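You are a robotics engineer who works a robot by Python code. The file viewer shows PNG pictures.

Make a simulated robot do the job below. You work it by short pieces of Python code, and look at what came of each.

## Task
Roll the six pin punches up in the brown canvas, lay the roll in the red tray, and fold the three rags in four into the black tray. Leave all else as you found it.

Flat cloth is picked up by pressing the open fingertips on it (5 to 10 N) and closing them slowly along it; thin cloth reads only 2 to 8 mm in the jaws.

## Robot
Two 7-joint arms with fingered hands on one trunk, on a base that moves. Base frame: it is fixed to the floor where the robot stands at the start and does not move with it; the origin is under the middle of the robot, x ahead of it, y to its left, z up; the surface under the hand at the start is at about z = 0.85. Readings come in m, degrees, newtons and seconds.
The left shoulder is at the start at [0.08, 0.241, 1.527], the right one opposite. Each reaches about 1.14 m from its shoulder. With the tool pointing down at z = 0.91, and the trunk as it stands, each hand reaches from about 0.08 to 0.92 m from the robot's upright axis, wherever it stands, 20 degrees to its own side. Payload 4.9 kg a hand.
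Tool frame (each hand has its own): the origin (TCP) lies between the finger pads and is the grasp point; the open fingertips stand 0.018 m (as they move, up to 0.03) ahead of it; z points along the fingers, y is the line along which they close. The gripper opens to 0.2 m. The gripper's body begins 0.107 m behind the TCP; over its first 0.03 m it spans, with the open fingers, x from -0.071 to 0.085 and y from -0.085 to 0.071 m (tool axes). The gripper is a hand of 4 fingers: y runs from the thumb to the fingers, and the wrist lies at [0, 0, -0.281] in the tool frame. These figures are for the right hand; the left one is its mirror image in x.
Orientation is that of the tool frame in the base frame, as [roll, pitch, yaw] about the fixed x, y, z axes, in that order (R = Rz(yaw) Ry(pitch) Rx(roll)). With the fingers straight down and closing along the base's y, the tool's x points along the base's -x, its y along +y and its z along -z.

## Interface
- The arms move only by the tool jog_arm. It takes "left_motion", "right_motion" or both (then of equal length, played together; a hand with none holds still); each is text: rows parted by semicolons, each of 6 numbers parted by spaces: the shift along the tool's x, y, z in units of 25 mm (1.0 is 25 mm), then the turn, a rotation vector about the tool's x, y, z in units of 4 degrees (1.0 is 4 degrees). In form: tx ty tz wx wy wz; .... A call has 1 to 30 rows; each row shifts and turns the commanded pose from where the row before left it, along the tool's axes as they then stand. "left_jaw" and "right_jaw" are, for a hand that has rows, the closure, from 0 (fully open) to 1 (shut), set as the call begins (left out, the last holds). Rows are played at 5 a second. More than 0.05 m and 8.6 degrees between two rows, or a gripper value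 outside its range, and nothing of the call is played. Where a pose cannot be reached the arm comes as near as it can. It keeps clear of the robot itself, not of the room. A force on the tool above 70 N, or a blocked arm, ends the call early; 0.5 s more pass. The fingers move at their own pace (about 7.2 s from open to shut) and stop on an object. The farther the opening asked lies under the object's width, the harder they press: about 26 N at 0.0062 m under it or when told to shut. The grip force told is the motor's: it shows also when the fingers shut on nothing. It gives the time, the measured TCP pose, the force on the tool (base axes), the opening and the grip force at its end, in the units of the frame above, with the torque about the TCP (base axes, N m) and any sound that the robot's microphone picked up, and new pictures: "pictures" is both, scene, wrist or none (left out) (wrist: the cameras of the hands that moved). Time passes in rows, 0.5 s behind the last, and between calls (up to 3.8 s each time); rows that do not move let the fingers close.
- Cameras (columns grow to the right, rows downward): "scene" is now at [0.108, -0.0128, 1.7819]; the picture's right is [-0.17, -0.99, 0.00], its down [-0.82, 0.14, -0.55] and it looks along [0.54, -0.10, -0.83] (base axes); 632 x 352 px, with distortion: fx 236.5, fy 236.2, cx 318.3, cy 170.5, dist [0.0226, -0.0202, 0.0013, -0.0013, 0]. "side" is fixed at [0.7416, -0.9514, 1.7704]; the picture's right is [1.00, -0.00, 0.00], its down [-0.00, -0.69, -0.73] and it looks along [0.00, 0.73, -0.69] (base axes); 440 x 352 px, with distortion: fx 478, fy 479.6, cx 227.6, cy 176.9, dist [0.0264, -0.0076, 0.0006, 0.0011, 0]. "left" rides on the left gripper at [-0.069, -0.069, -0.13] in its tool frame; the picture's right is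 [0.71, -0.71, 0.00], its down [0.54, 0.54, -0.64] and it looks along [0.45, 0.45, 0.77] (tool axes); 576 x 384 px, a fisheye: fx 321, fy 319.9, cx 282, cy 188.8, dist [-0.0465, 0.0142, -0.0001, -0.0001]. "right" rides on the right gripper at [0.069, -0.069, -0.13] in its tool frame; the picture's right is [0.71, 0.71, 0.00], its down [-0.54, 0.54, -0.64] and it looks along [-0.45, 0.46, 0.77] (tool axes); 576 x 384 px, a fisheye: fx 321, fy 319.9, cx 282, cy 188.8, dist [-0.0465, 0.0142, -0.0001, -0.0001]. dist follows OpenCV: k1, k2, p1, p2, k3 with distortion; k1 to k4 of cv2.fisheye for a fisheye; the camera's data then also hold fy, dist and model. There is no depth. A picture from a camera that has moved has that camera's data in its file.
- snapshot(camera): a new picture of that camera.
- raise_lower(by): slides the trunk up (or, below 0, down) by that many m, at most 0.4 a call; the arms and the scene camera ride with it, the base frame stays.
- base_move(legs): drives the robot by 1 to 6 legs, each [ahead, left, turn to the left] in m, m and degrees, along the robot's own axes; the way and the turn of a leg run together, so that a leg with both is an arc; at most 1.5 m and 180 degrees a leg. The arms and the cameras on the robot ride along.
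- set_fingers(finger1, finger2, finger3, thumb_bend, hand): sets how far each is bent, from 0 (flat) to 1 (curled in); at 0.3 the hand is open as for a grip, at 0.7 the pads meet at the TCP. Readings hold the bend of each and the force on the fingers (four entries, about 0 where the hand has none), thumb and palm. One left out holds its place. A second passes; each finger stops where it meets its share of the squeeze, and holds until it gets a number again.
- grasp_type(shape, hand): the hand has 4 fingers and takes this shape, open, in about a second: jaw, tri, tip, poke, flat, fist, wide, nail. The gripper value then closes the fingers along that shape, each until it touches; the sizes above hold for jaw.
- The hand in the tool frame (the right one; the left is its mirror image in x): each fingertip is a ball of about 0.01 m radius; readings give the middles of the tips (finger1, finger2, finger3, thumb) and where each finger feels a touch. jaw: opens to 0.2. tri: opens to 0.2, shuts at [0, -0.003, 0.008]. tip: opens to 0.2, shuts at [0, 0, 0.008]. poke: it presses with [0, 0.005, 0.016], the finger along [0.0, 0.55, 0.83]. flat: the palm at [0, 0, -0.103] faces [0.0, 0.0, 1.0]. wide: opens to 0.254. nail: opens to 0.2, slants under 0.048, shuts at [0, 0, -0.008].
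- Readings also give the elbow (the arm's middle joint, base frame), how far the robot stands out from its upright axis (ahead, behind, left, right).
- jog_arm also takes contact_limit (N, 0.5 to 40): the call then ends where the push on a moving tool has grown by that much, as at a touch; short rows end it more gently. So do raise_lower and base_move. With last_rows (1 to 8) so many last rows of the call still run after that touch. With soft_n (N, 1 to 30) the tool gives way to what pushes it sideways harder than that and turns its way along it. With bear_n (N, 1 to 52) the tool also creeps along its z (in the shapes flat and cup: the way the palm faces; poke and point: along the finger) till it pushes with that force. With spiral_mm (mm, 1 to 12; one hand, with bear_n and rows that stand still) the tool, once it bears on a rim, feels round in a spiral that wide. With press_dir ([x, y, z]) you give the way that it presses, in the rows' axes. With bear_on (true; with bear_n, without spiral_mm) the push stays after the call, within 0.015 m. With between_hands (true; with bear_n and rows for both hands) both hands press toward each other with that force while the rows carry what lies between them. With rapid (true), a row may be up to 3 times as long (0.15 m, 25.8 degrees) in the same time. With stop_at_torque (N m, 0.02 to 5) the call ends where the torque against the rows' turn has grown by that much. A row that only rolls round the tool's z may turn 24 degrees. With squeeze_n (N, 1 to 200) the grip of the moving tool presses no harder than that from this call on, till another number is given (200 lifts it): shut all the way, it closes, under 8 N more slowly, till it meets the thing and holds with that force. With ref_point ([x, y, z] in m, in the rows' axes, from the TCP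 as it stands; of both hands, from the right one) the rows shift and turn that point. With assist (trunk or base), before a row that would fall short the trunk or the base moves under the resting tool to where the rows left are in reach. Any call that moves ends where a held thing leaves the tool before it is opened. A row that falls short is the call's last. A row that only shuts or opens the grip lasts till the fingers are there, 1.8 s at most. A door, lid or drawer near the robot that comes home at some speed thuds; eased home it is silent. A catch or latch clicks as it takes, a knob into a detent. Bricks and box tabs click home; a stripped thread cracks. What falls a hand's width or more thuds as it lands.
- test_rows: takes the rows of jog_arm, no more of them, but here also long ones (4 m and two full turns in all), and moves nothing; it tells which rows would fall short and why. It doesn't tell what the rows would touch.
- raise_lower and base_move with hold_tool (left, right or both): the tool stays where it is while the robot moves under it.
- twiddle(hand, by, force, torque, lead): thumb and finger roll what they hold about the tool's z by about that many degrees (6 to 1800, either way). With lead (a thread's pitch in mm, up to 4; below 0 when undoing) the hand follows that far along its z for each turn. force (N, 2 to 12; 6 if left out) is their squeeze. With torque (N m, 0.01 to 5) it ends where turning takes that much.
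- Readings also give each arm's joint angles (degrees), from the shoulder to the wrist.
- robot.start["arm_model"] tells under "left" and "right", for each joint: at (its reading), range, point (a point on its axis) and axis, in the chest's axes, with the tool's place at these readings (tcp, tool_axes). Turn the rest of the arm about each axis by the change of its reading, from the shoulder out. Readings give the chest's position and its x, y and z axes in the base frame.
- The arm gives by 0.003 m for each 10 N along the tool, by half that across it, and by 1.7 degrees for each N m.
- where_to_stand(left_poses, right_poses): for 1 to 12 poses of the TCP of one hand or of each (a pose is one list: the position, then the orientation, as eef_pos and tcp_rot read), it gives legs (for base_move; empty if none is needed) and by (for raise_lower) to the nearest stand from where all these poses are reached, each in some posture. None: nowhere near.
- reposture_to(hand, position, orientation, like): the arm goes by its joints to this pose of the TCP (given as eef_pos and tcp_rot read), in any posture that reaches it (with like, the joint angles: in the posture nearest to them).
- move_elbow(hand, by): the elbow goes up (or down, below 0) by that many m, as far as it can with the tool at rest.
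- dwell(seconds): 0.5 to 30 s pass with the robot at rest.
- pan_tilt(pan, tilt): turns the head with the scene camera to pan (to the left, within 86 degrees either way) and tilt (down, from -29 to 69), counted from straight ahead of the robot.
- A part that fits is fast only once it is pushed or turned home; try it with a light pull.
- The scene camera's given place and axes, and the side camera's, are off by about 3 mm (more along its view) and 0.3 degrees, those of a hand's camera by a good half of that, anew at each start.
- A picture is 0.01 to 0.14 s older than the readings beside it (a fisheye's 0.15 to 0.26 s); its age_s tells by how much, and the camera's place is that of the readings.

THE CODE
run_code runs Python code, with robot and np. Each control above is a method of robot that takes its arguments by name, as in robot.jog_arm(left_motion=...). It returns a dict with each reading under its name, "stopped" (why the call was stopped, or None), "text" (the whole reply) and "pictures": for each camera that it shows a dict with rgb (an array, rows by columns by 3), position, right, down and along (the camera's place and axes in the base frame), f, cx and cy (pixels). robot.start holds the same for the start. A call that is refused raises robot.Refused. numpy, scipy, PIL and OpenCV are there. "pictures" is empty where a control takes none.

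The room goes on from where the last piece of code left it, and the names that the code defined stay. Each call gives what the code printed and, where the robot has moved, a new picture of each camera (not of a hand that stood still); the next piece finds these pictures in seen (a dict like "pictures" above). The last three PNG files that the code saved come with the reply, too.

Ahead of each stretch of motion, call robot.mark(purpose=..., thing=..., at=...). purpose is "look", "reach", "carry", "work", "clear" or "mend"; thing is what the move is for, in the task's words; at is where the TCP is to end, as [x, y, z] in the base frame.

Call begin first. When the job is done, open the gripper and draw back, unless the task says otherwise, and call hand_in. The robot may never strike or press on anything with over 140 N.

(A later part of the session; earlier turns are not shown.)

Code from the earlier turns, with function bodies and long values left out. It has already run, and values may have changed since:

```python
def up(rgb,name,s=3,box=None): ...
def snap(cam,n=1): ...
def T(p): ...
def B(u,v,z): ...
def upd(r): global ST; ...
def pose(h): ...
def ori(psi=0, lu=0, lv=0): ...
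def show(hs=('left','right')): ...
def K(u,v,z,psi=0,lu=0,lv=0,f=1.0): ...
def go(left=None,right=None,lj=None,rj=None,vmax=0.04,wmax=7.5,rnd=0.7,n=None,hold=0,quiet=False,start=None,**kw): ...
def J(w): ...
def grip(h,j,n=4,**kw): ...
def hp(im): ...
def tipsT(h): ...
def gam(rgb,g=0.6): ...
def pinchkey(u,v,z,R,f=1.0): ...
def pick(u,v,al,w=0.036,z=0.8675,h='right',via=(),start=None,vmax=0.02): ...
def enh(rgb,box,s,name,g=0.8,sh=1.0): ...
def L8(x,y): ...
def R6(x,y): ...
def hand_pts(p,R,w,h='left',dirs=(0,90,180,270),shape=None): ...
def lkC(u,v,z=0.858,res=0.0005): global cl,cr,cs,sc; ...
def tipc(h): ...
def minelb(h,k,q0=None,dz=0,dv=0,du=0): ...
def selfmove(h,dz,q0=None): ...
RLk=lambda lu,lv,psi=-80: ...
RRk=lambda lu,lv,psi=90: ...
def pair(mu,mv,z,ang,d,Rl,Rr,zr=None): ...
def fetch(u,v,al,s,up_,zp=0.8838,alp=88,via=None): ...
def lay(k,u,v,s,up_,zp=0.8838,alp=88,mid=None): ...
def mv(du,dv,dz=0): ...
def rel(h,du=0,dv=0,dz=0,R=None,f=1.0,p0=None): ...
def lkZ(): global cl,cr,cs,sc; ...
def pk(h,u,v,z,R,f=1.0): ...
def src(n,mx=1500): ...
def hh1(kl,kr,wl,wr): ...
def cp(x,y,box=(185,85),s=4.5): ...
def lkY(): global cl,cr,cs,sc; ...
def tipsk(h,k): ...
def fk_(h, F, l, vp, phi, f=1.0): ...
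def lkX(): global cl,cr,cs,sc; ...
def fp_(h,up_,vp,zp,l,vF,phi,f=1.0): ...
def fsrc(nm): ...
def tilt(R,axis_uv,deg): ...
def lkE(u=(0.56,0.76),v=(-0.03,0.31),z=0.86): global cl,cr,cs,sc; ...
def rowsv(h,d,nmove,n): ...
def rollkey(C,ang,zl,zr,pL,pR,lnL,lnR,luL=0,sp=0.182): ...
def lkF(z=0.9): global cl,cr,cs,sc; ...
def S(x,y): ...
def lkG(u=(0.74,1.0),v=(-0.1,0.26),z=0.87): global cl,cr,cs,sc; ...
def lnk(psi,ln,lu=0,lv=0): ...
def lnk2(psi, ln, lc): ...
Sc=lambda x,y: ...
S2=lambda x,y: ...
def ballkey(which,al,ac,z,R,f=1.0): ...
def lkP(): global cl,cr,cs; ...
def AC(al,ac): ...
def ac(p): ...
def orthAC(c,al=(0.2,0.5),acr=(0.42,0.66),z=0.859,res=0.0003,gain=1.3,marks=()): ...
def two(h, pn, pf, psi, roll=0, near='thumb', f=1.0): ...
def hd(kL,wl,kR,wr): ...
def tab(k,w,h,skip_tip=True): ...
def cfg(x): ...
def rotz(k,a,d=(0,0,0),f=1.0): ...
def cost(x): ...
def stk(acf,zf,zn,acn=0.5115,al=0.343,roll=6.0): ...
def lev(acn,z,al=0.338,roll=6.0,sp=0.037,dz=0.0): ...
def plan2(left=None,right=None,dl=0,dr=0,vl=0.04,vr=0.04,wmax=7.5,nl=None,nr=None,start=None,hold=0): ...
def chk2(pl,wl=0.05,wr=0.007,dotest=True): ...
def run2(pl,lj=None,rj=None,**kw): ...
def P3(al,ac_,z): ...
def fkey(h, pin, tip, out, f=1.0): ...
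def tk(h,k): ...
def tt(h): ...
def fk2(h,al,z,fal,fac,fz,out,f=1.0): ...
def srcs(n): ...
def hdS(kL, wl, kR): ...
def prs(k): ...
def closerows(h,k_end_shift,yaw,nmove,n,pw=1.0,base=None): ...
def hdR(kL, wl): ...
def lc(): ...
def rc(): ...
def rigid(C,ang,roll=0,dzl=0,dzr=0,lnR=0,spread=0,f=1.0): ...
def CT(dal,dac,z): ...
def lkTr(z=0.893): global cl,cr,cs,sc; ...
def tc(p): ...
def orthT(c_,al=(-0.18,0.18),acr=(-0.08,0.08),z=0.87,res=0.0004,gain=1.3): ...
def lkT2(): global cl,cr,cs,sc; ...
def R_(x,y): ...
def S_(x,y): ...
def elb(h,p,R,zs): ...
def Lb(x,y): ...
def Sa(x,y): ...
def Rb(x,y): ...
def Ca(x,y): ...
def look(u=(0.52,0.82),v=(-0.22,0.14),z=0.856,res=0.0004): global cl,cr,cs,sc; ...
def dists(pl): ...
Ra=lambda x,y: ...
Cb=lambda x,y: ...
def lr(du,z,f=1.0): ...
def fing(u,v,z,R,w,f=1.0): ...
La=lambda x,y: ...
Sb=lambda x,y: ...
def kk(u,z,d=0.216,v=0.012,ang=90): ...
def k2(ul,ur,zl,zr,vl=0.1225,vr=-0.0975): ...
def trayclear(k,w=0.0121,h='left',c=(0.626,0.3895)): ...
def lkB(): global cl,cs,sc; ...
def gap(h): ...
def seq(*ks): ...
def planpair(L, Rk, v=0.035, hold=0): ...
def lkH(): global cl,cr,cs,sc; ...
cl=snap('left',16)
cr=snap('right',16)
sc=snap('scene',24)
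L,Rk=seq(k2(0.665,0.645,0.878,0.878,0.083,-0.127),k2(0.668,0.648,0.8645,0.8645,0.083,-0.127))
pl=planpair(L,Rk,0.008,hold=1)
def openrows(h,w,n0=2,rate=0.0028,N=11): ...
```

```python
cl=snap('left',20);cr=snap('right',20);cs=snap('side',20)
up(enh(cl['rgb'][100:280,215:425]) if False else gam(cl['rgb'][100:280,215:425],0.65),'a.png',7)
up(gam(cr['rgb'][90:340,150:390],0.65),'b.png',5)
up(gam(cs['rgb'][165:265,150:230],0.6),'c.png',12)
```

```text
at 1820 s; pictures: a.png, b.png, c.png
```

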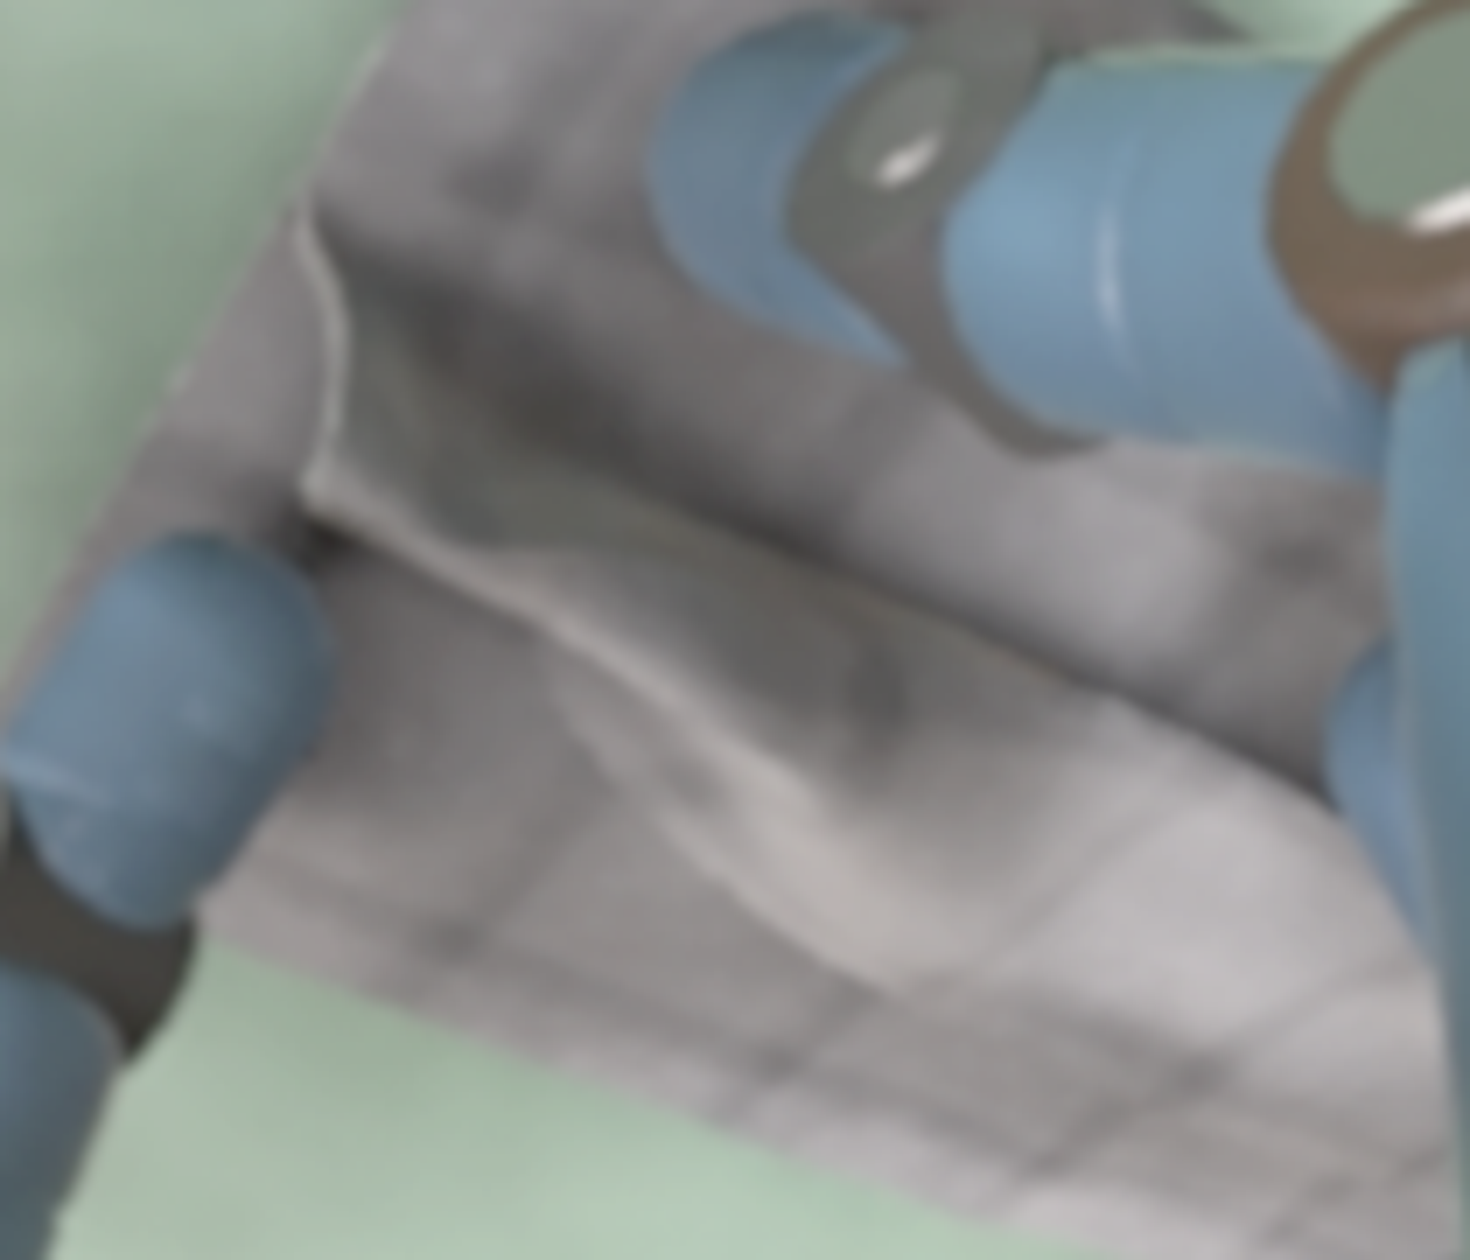

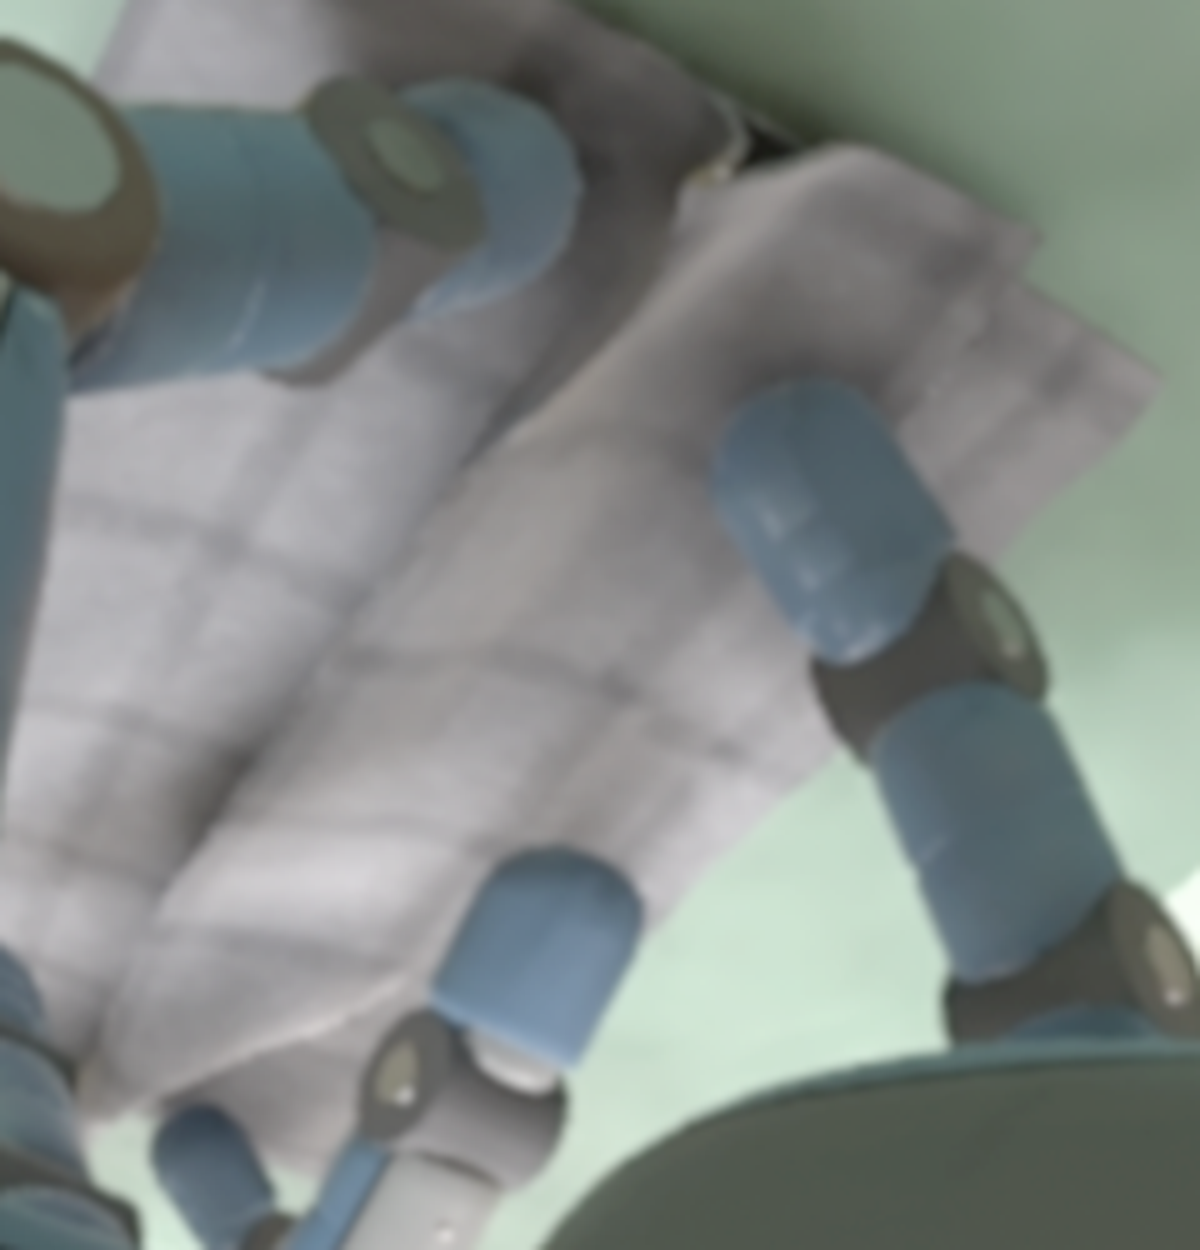

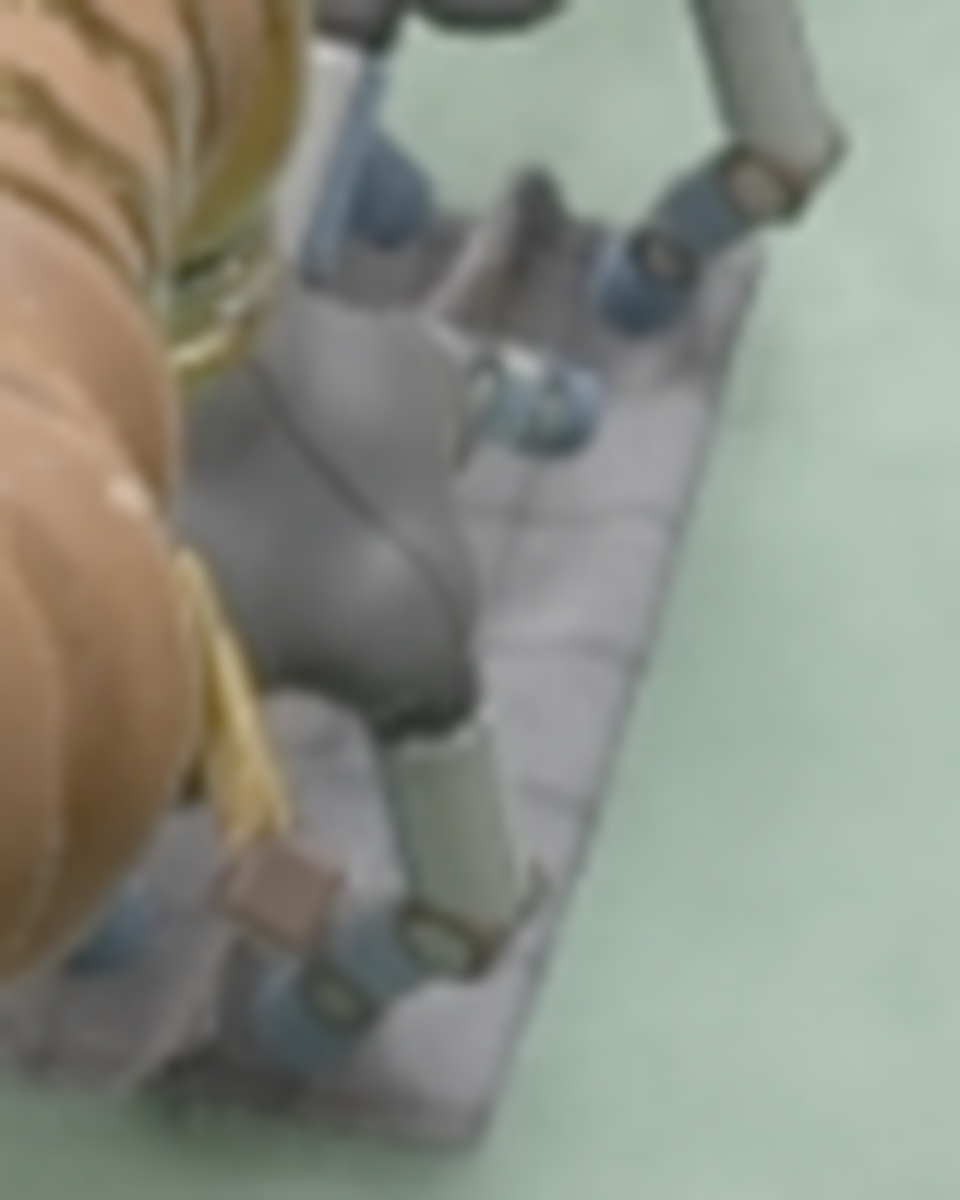

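```python
p,R=pose('right');y=R.apply([0,1,0])
tgt=p+y*0.012
robot.mark(purpose='work',thing='grey rag',at=[float(x) for x in tgt])
r=go(right=[(tgt,R,1.0)],rj=J(0.053),n=5,hold=2,bear_n=3.5)
print(tipsT('right'))
look(u=(0.54,0.80),v=(-0.19,0.14),z=0.855,res=0.00035)
```

```text
t 1821.9 stopped None
right uvz [ 0.6224 -0.1191  0.8681] psi,lu,lv [164.   -0.   -0.1] F [0.1, 0.6, 6.2] w 0.0571 grip 0.0 ff [0.0, 0.0, 0.0, 0.1, 0.0, 0.0] 
    elbow [ 0.6744 -0.4954  1.321 ] q [32.8, 59.6, -122.7, 101.7, 50.5, -69.2, -60.3]
    err right [ 0.      0.0002 -0.0023] 0.1 rows 7
    ["right joints allow a turn about the tool's z of: [290.0, -130.0]", 'stops so far: 1']
[array([ 0.5813, -0.2596,  0.8802]), array([ 0.5913, -0.1104,  0.8619]), array([0.6635, 0.0209, 0.881 ]), array([ 0.6564, -0.128 ,  0.8617])]
at 1822 s; pictures: scene, right, side, a.png, b.png, c.png
```

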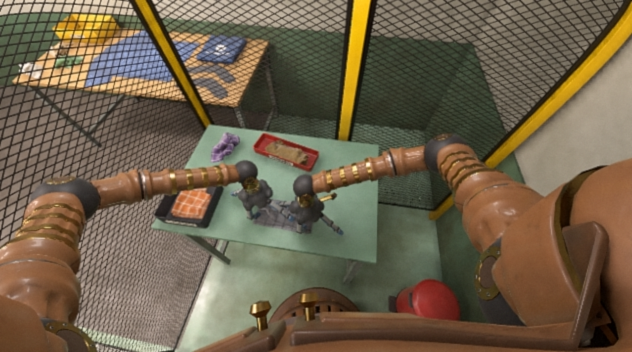

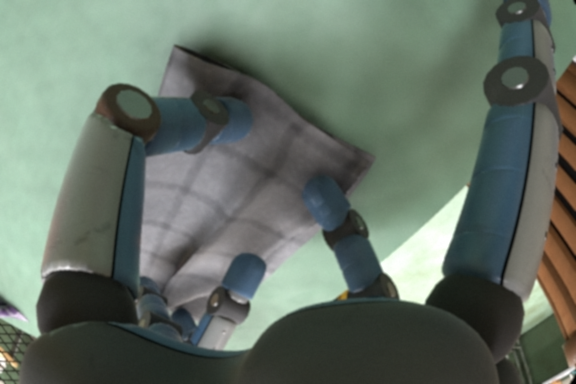

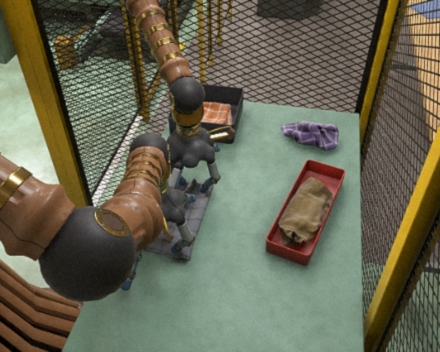

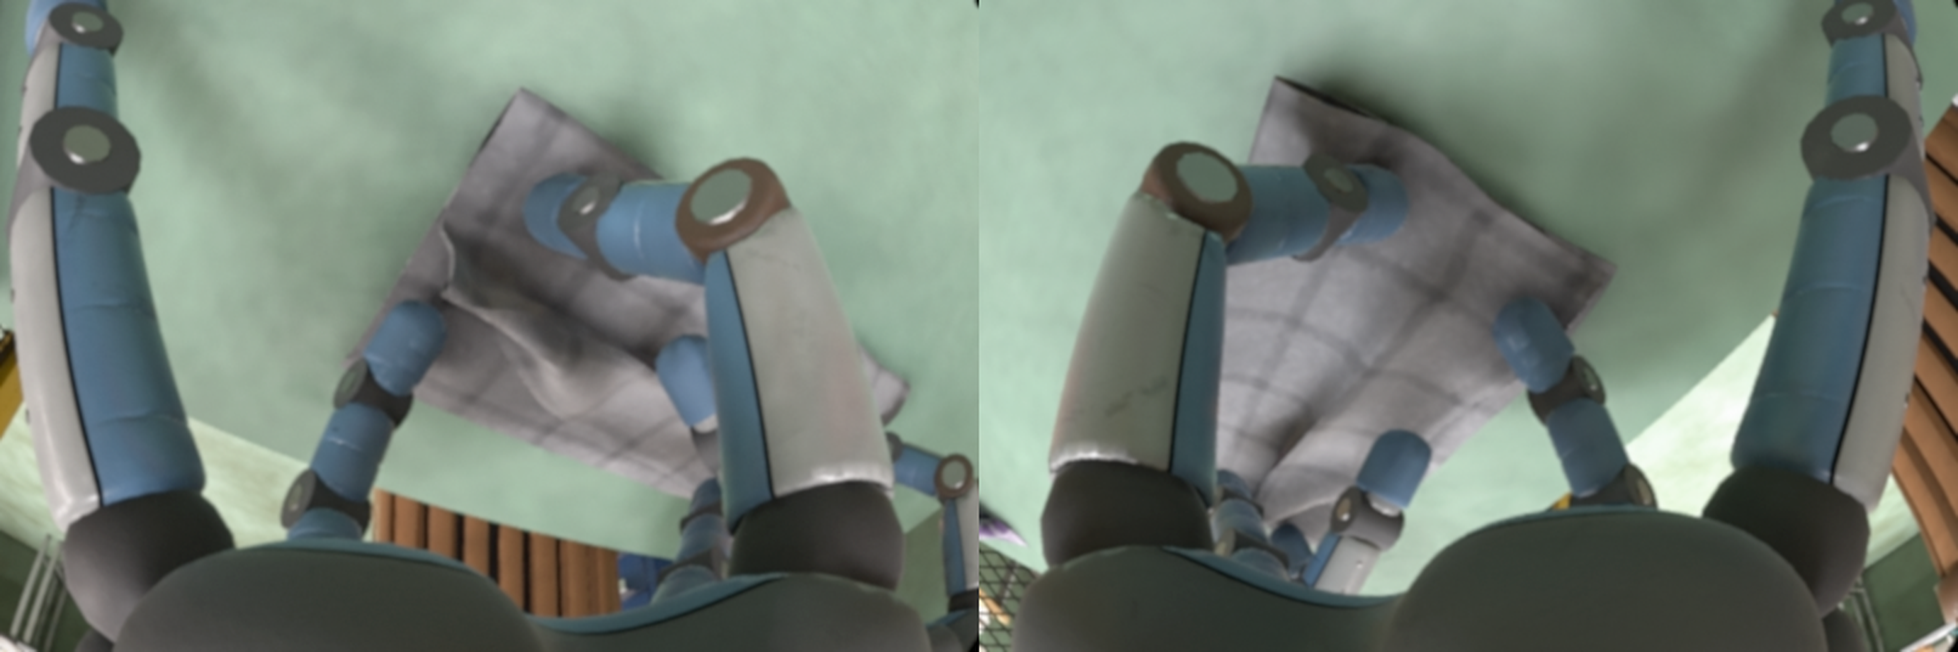

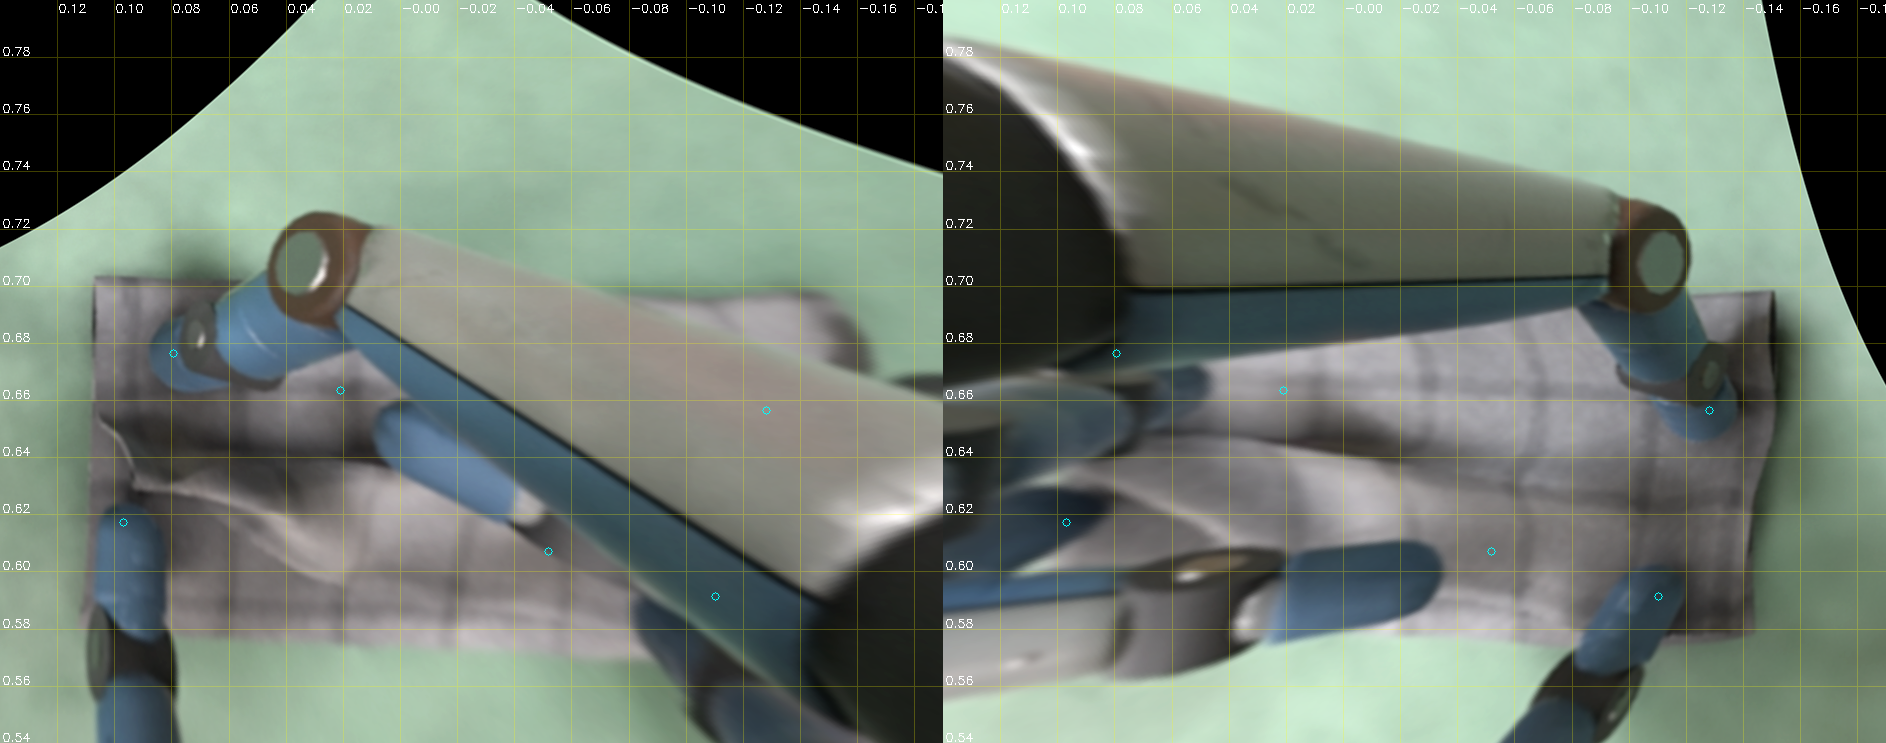

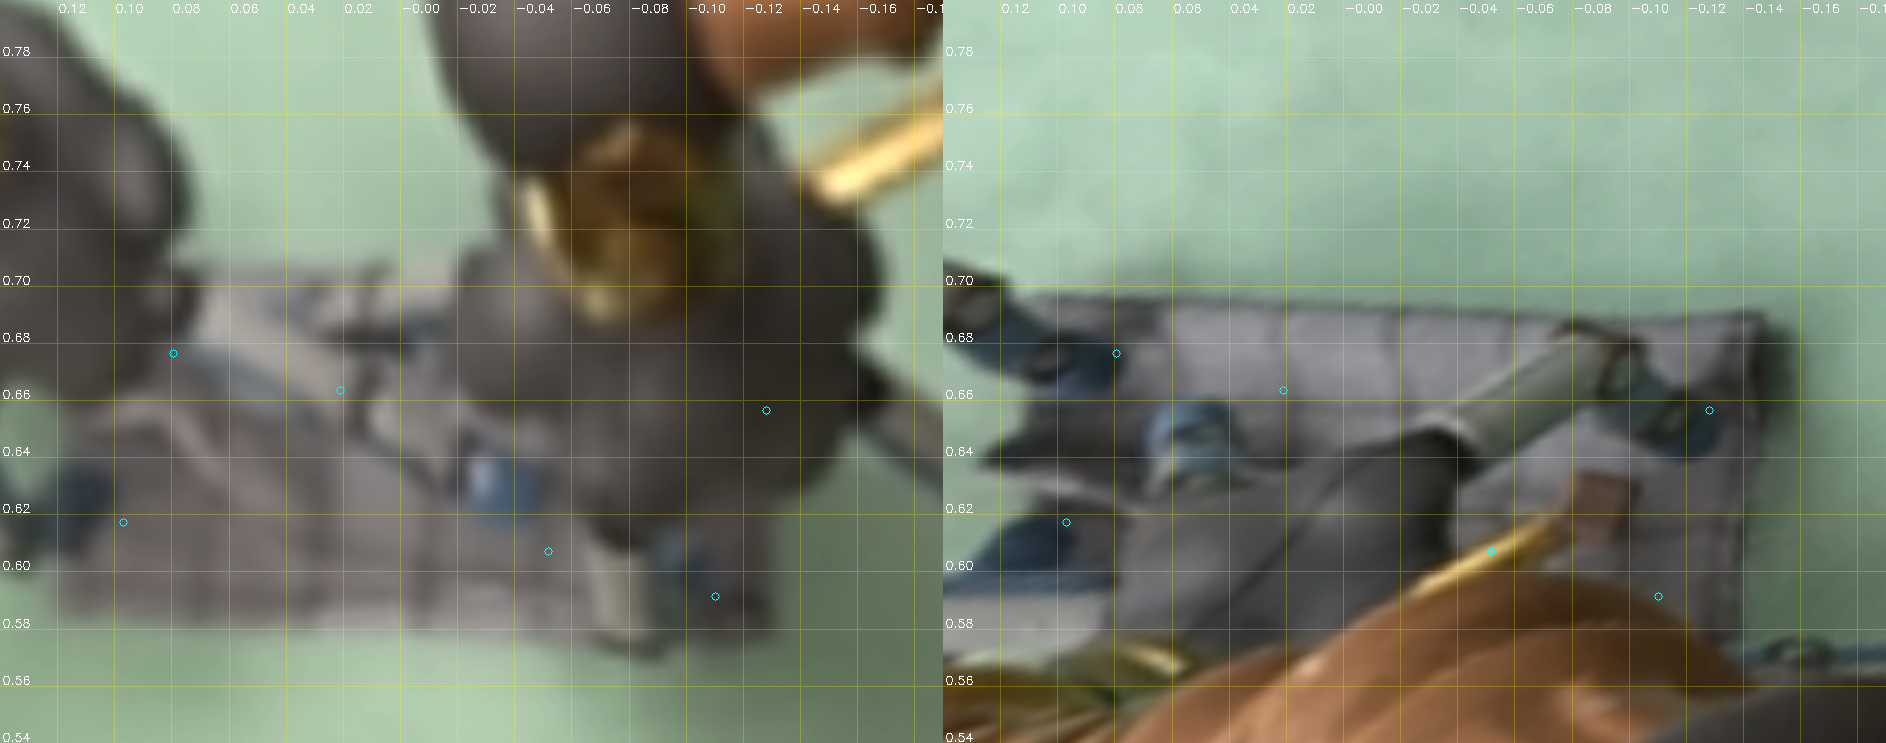

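```python
pR=T(pose('right')[0]);pL=T(pose('left')[0])
Rk=[K(pR[0],pR[1],0.895,164),K(0.635,-0.17,0.935,166),K(0.67,-0.26,0.975,170)]
Rm=ori(170)
L=[K(pL[0],pL[1],0.879,164,f=0.5),pinchkey(0.638,0.059,0.872,Rm,0.5),pinchkey(0.638,0.058,0.8655,Rm,0.3)]
pl=plan2(L,Rk,vl=0.02,vr=0.035,dl=3,hold=1)
chk2(pl,wl=0.042,wr=0.055,dotest=False)
robot.mark(purpose='mend',thing='grey rag',at=[float(x) for x in L[-1][0]])
r=run2(pl)
print(tipsT('left'))
look(u=(0.54,0.80),v=(-0.19,0.14),z=0.855,res=0.00035)
```

```text
hand-hand [9, 13, 23, 37, 56, 76, 91, 96, 95, 96, 96]
left black,red,table,lf,bf [ 50.2 173.4  11.7 326.2 375.6] [0 0 0 0 0]
   elbow v 0.333 0.344 q [  39.   64. -122.   96.   57.  -65. -136.]
right black,red,table,lf,bf [258.6 169.4  14.6 534.6 375.6] [0 0 0 0 7]
   elbow v -0.636 -0.497 q [  51.   75. -126.  119.   58.  -68.  -73.]
t 1825.0 stopped None
left uvz [0.6386 0.0577 0.8724] psi,lu,lv [169.7   0.1  -0. ] F [-1.4, -1.6, 0.9] w 0.0426 grip 0.3 ff [0.0, 0.0, 0.0, 0.0, 0.0, 0.1] 
    elbow [0.3945 0.3349 1.349 ] q [39.3, 63.7, -122.0, 96.9, 56.6, -65.3, -135.6]
right uvz [ 0.6707 -0.2598  0.974 ] psi,lu,lv [169.8  -0.2   0.4] F [1.6, 0.5, -0.3] w 0.0531 grip 0.0 ff [0.1, 0.1, 0.0, 0.0, 0.0, 0.1] 
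    elbow [ 0.6798 -0.6367  1.428 ] q [50.9, 75.0, -125.6, 119.4, 57.1, -69.1, -72.0]
    err left [ 0.0006 -0.0003 -0.0011] 0.32 rows 11
    err right [ 0.0007  0.0002 -0.001 ] 0.54 rows 11
    ['stops so far: 1']
[array([0.6644, 0.1994, 0.883 ]), array([0.6077, 0.0637, 0.8641]), array([ 0.6124, -0.0853,  0.8848]), array([0.6685, 0.0521, 0.864 ])]
at 1825 s; pictures: scene, right, left, side, a.png, b.png, c.png
```

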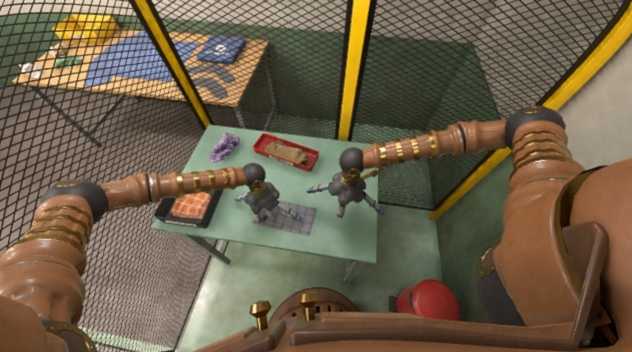

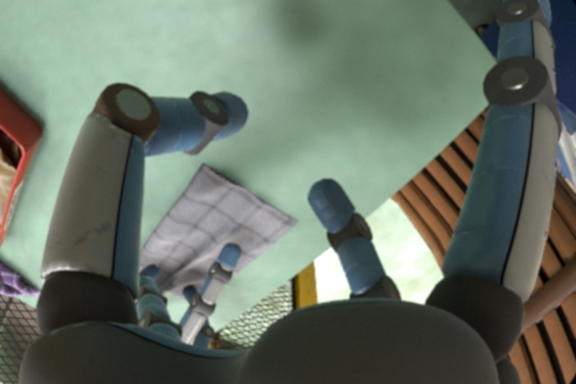

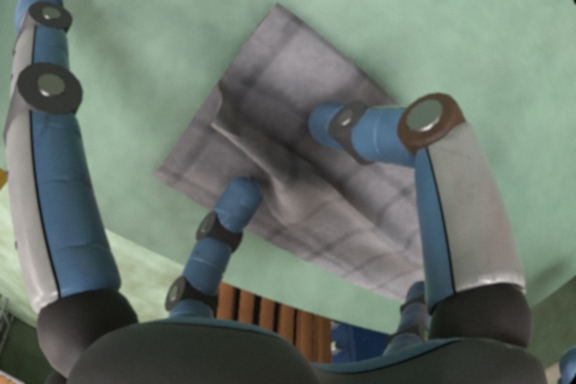

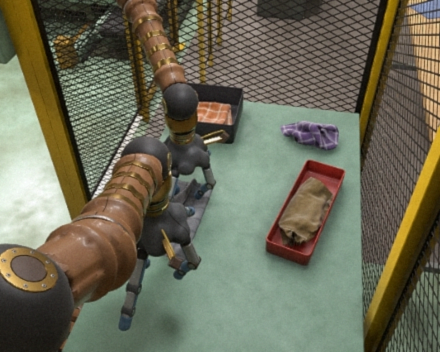

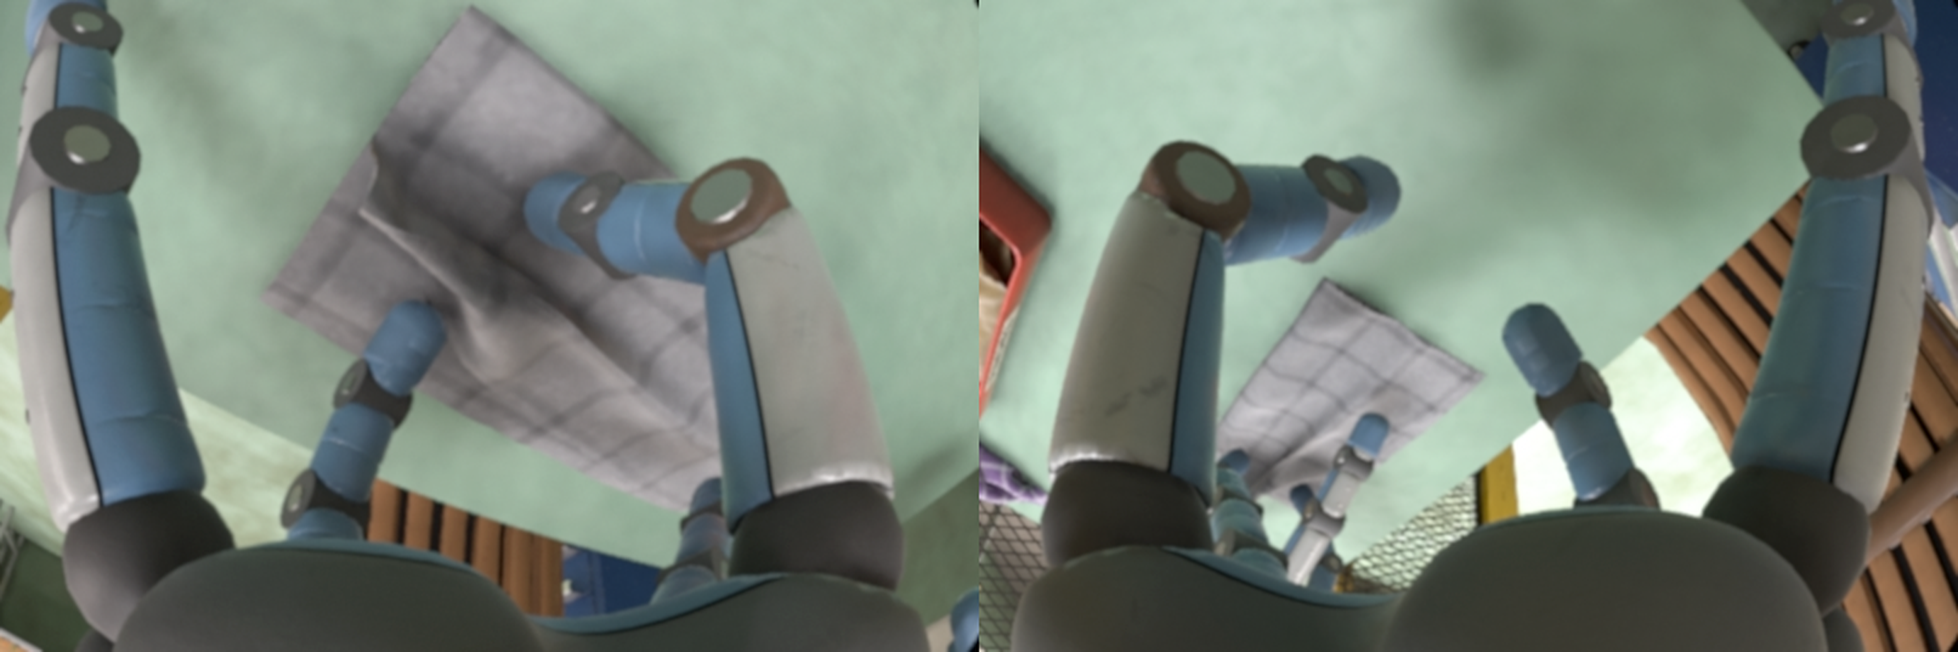

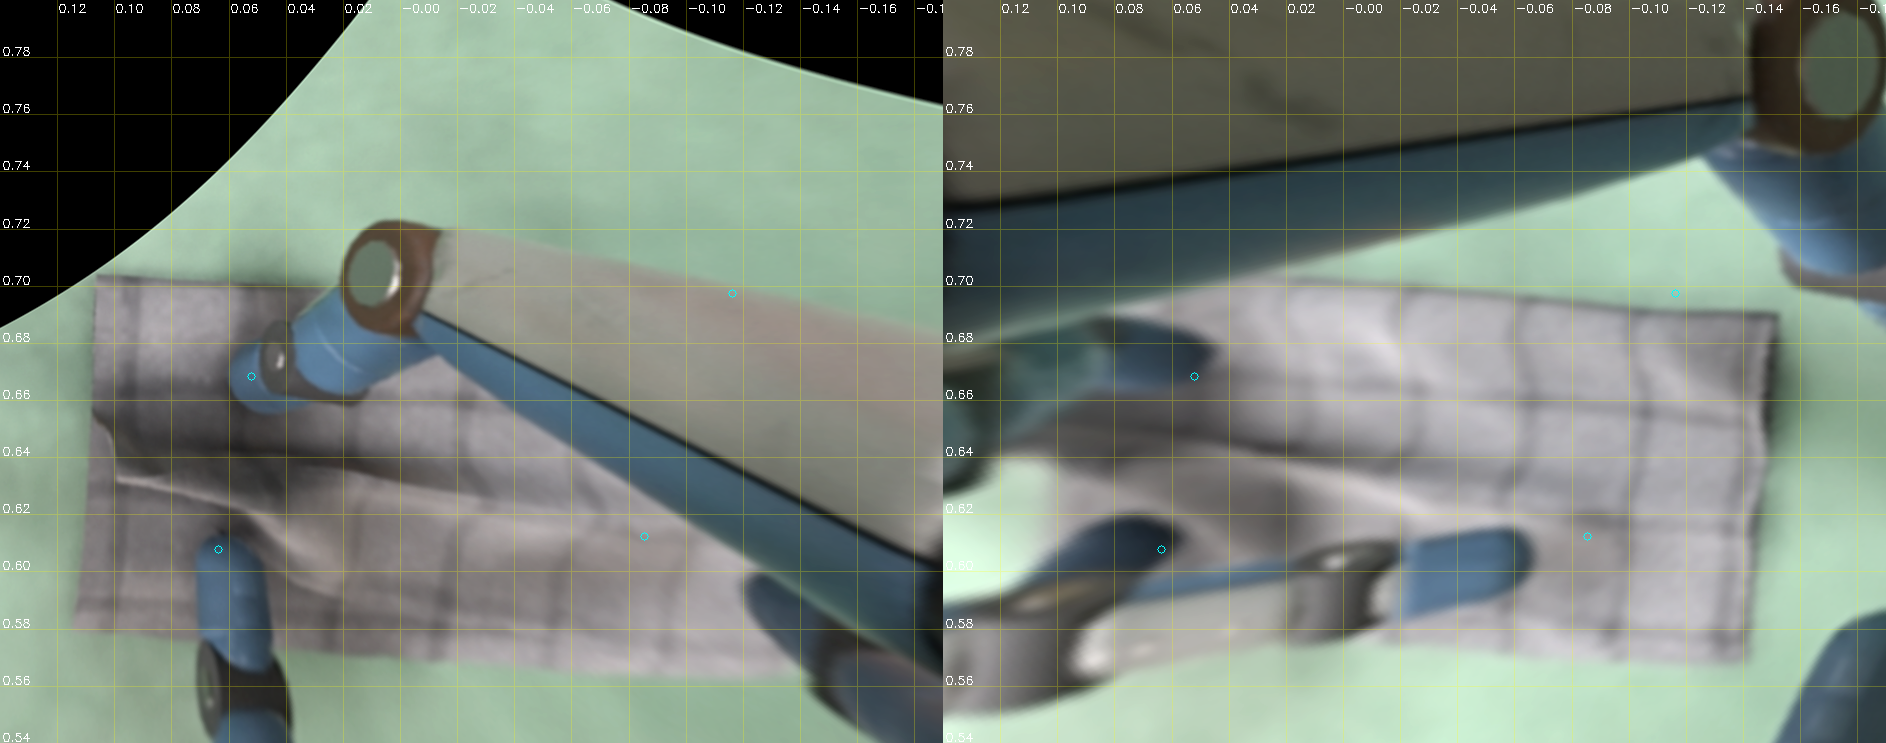

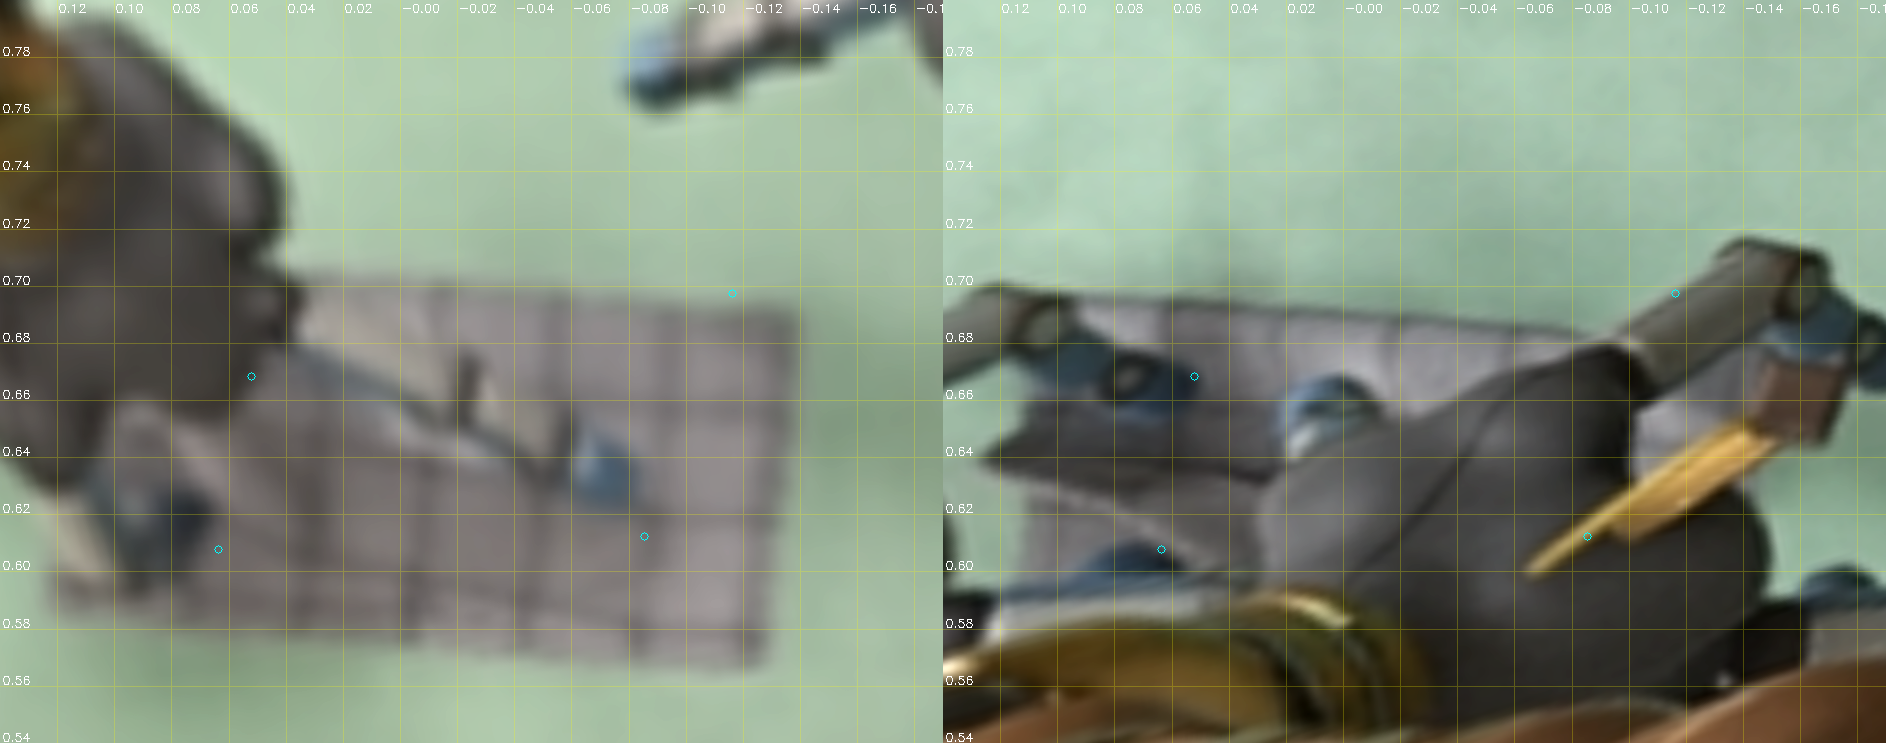

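```python
robot.mark(purpose='mend',thing='grey rag',at=[float(x) for x in B(0.64,0.058,0.90)])
r=grip('left',1.0,10)
print('gap',gap('left'))
cl=snap('left',8);im0=gam(cl['rgb'],0.7)
if gap('left')>0.016:
    r=go(left=[pinchkey(0.642,0.058,0.896,Rm)],vmax=0.008,hold=1)
    print('gap',gap('left'))
look(u=(0.54,0.80),v=(-0.19,0.14),z=0.855,res=0.00035)
up(np.hstack([im0,gam(cl['rgb'],0.7)]),'a.png',1.7)
```

```text
t 1829.0 stopped None
left uvz [0.6391 0.0576 0.874 ] psi,lu,lv [169.7   0.1  -0. ] F [1.0, -1.5, 5.7] w 0.0 grip 25.9 ff [0.0, 0.0, 0.0, 0.0, 0.0, 0.0] 
    elbow [0.3945 0.3349 1.349 ] q [39.3, 63.8, -121.9, 97.0, 56.8, -65.4, -135.6]
   tips [[-0.1159, -0.0007, 0.0064], [0.0002, 0.0143, 0.0108], [0.1148, -0.0003, 0.0065], [0.0, -0.0042, 0.0105]]
gap 0.0185
t 1830.7 stopped None
left uvz [0.641  0.0581 0.9025] psi,lu,lv [170.1  -0.1  -0.1] F [-0.4, -0.6, -0.7] w 0.0 grip 25.9 ff [0.0, 0.1, 0.0, 0.0, 0.0, 0.0] 
    elbow [0.3948 0.3441 1.364 ] q [40.1, 65.7, -120.6, 100.5, 57.6, -67.4, -134.2]
    err left [-0.001   0.0001 -0.0015] 0.17 rows 7
    ["left joints allow a turn about the tool's z of: [50.0, -360.0]", 'stops so far: 1']
gap 0.0185
at 1831 s; pictures: scene, left, side, b.png, c.png, a.png
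```

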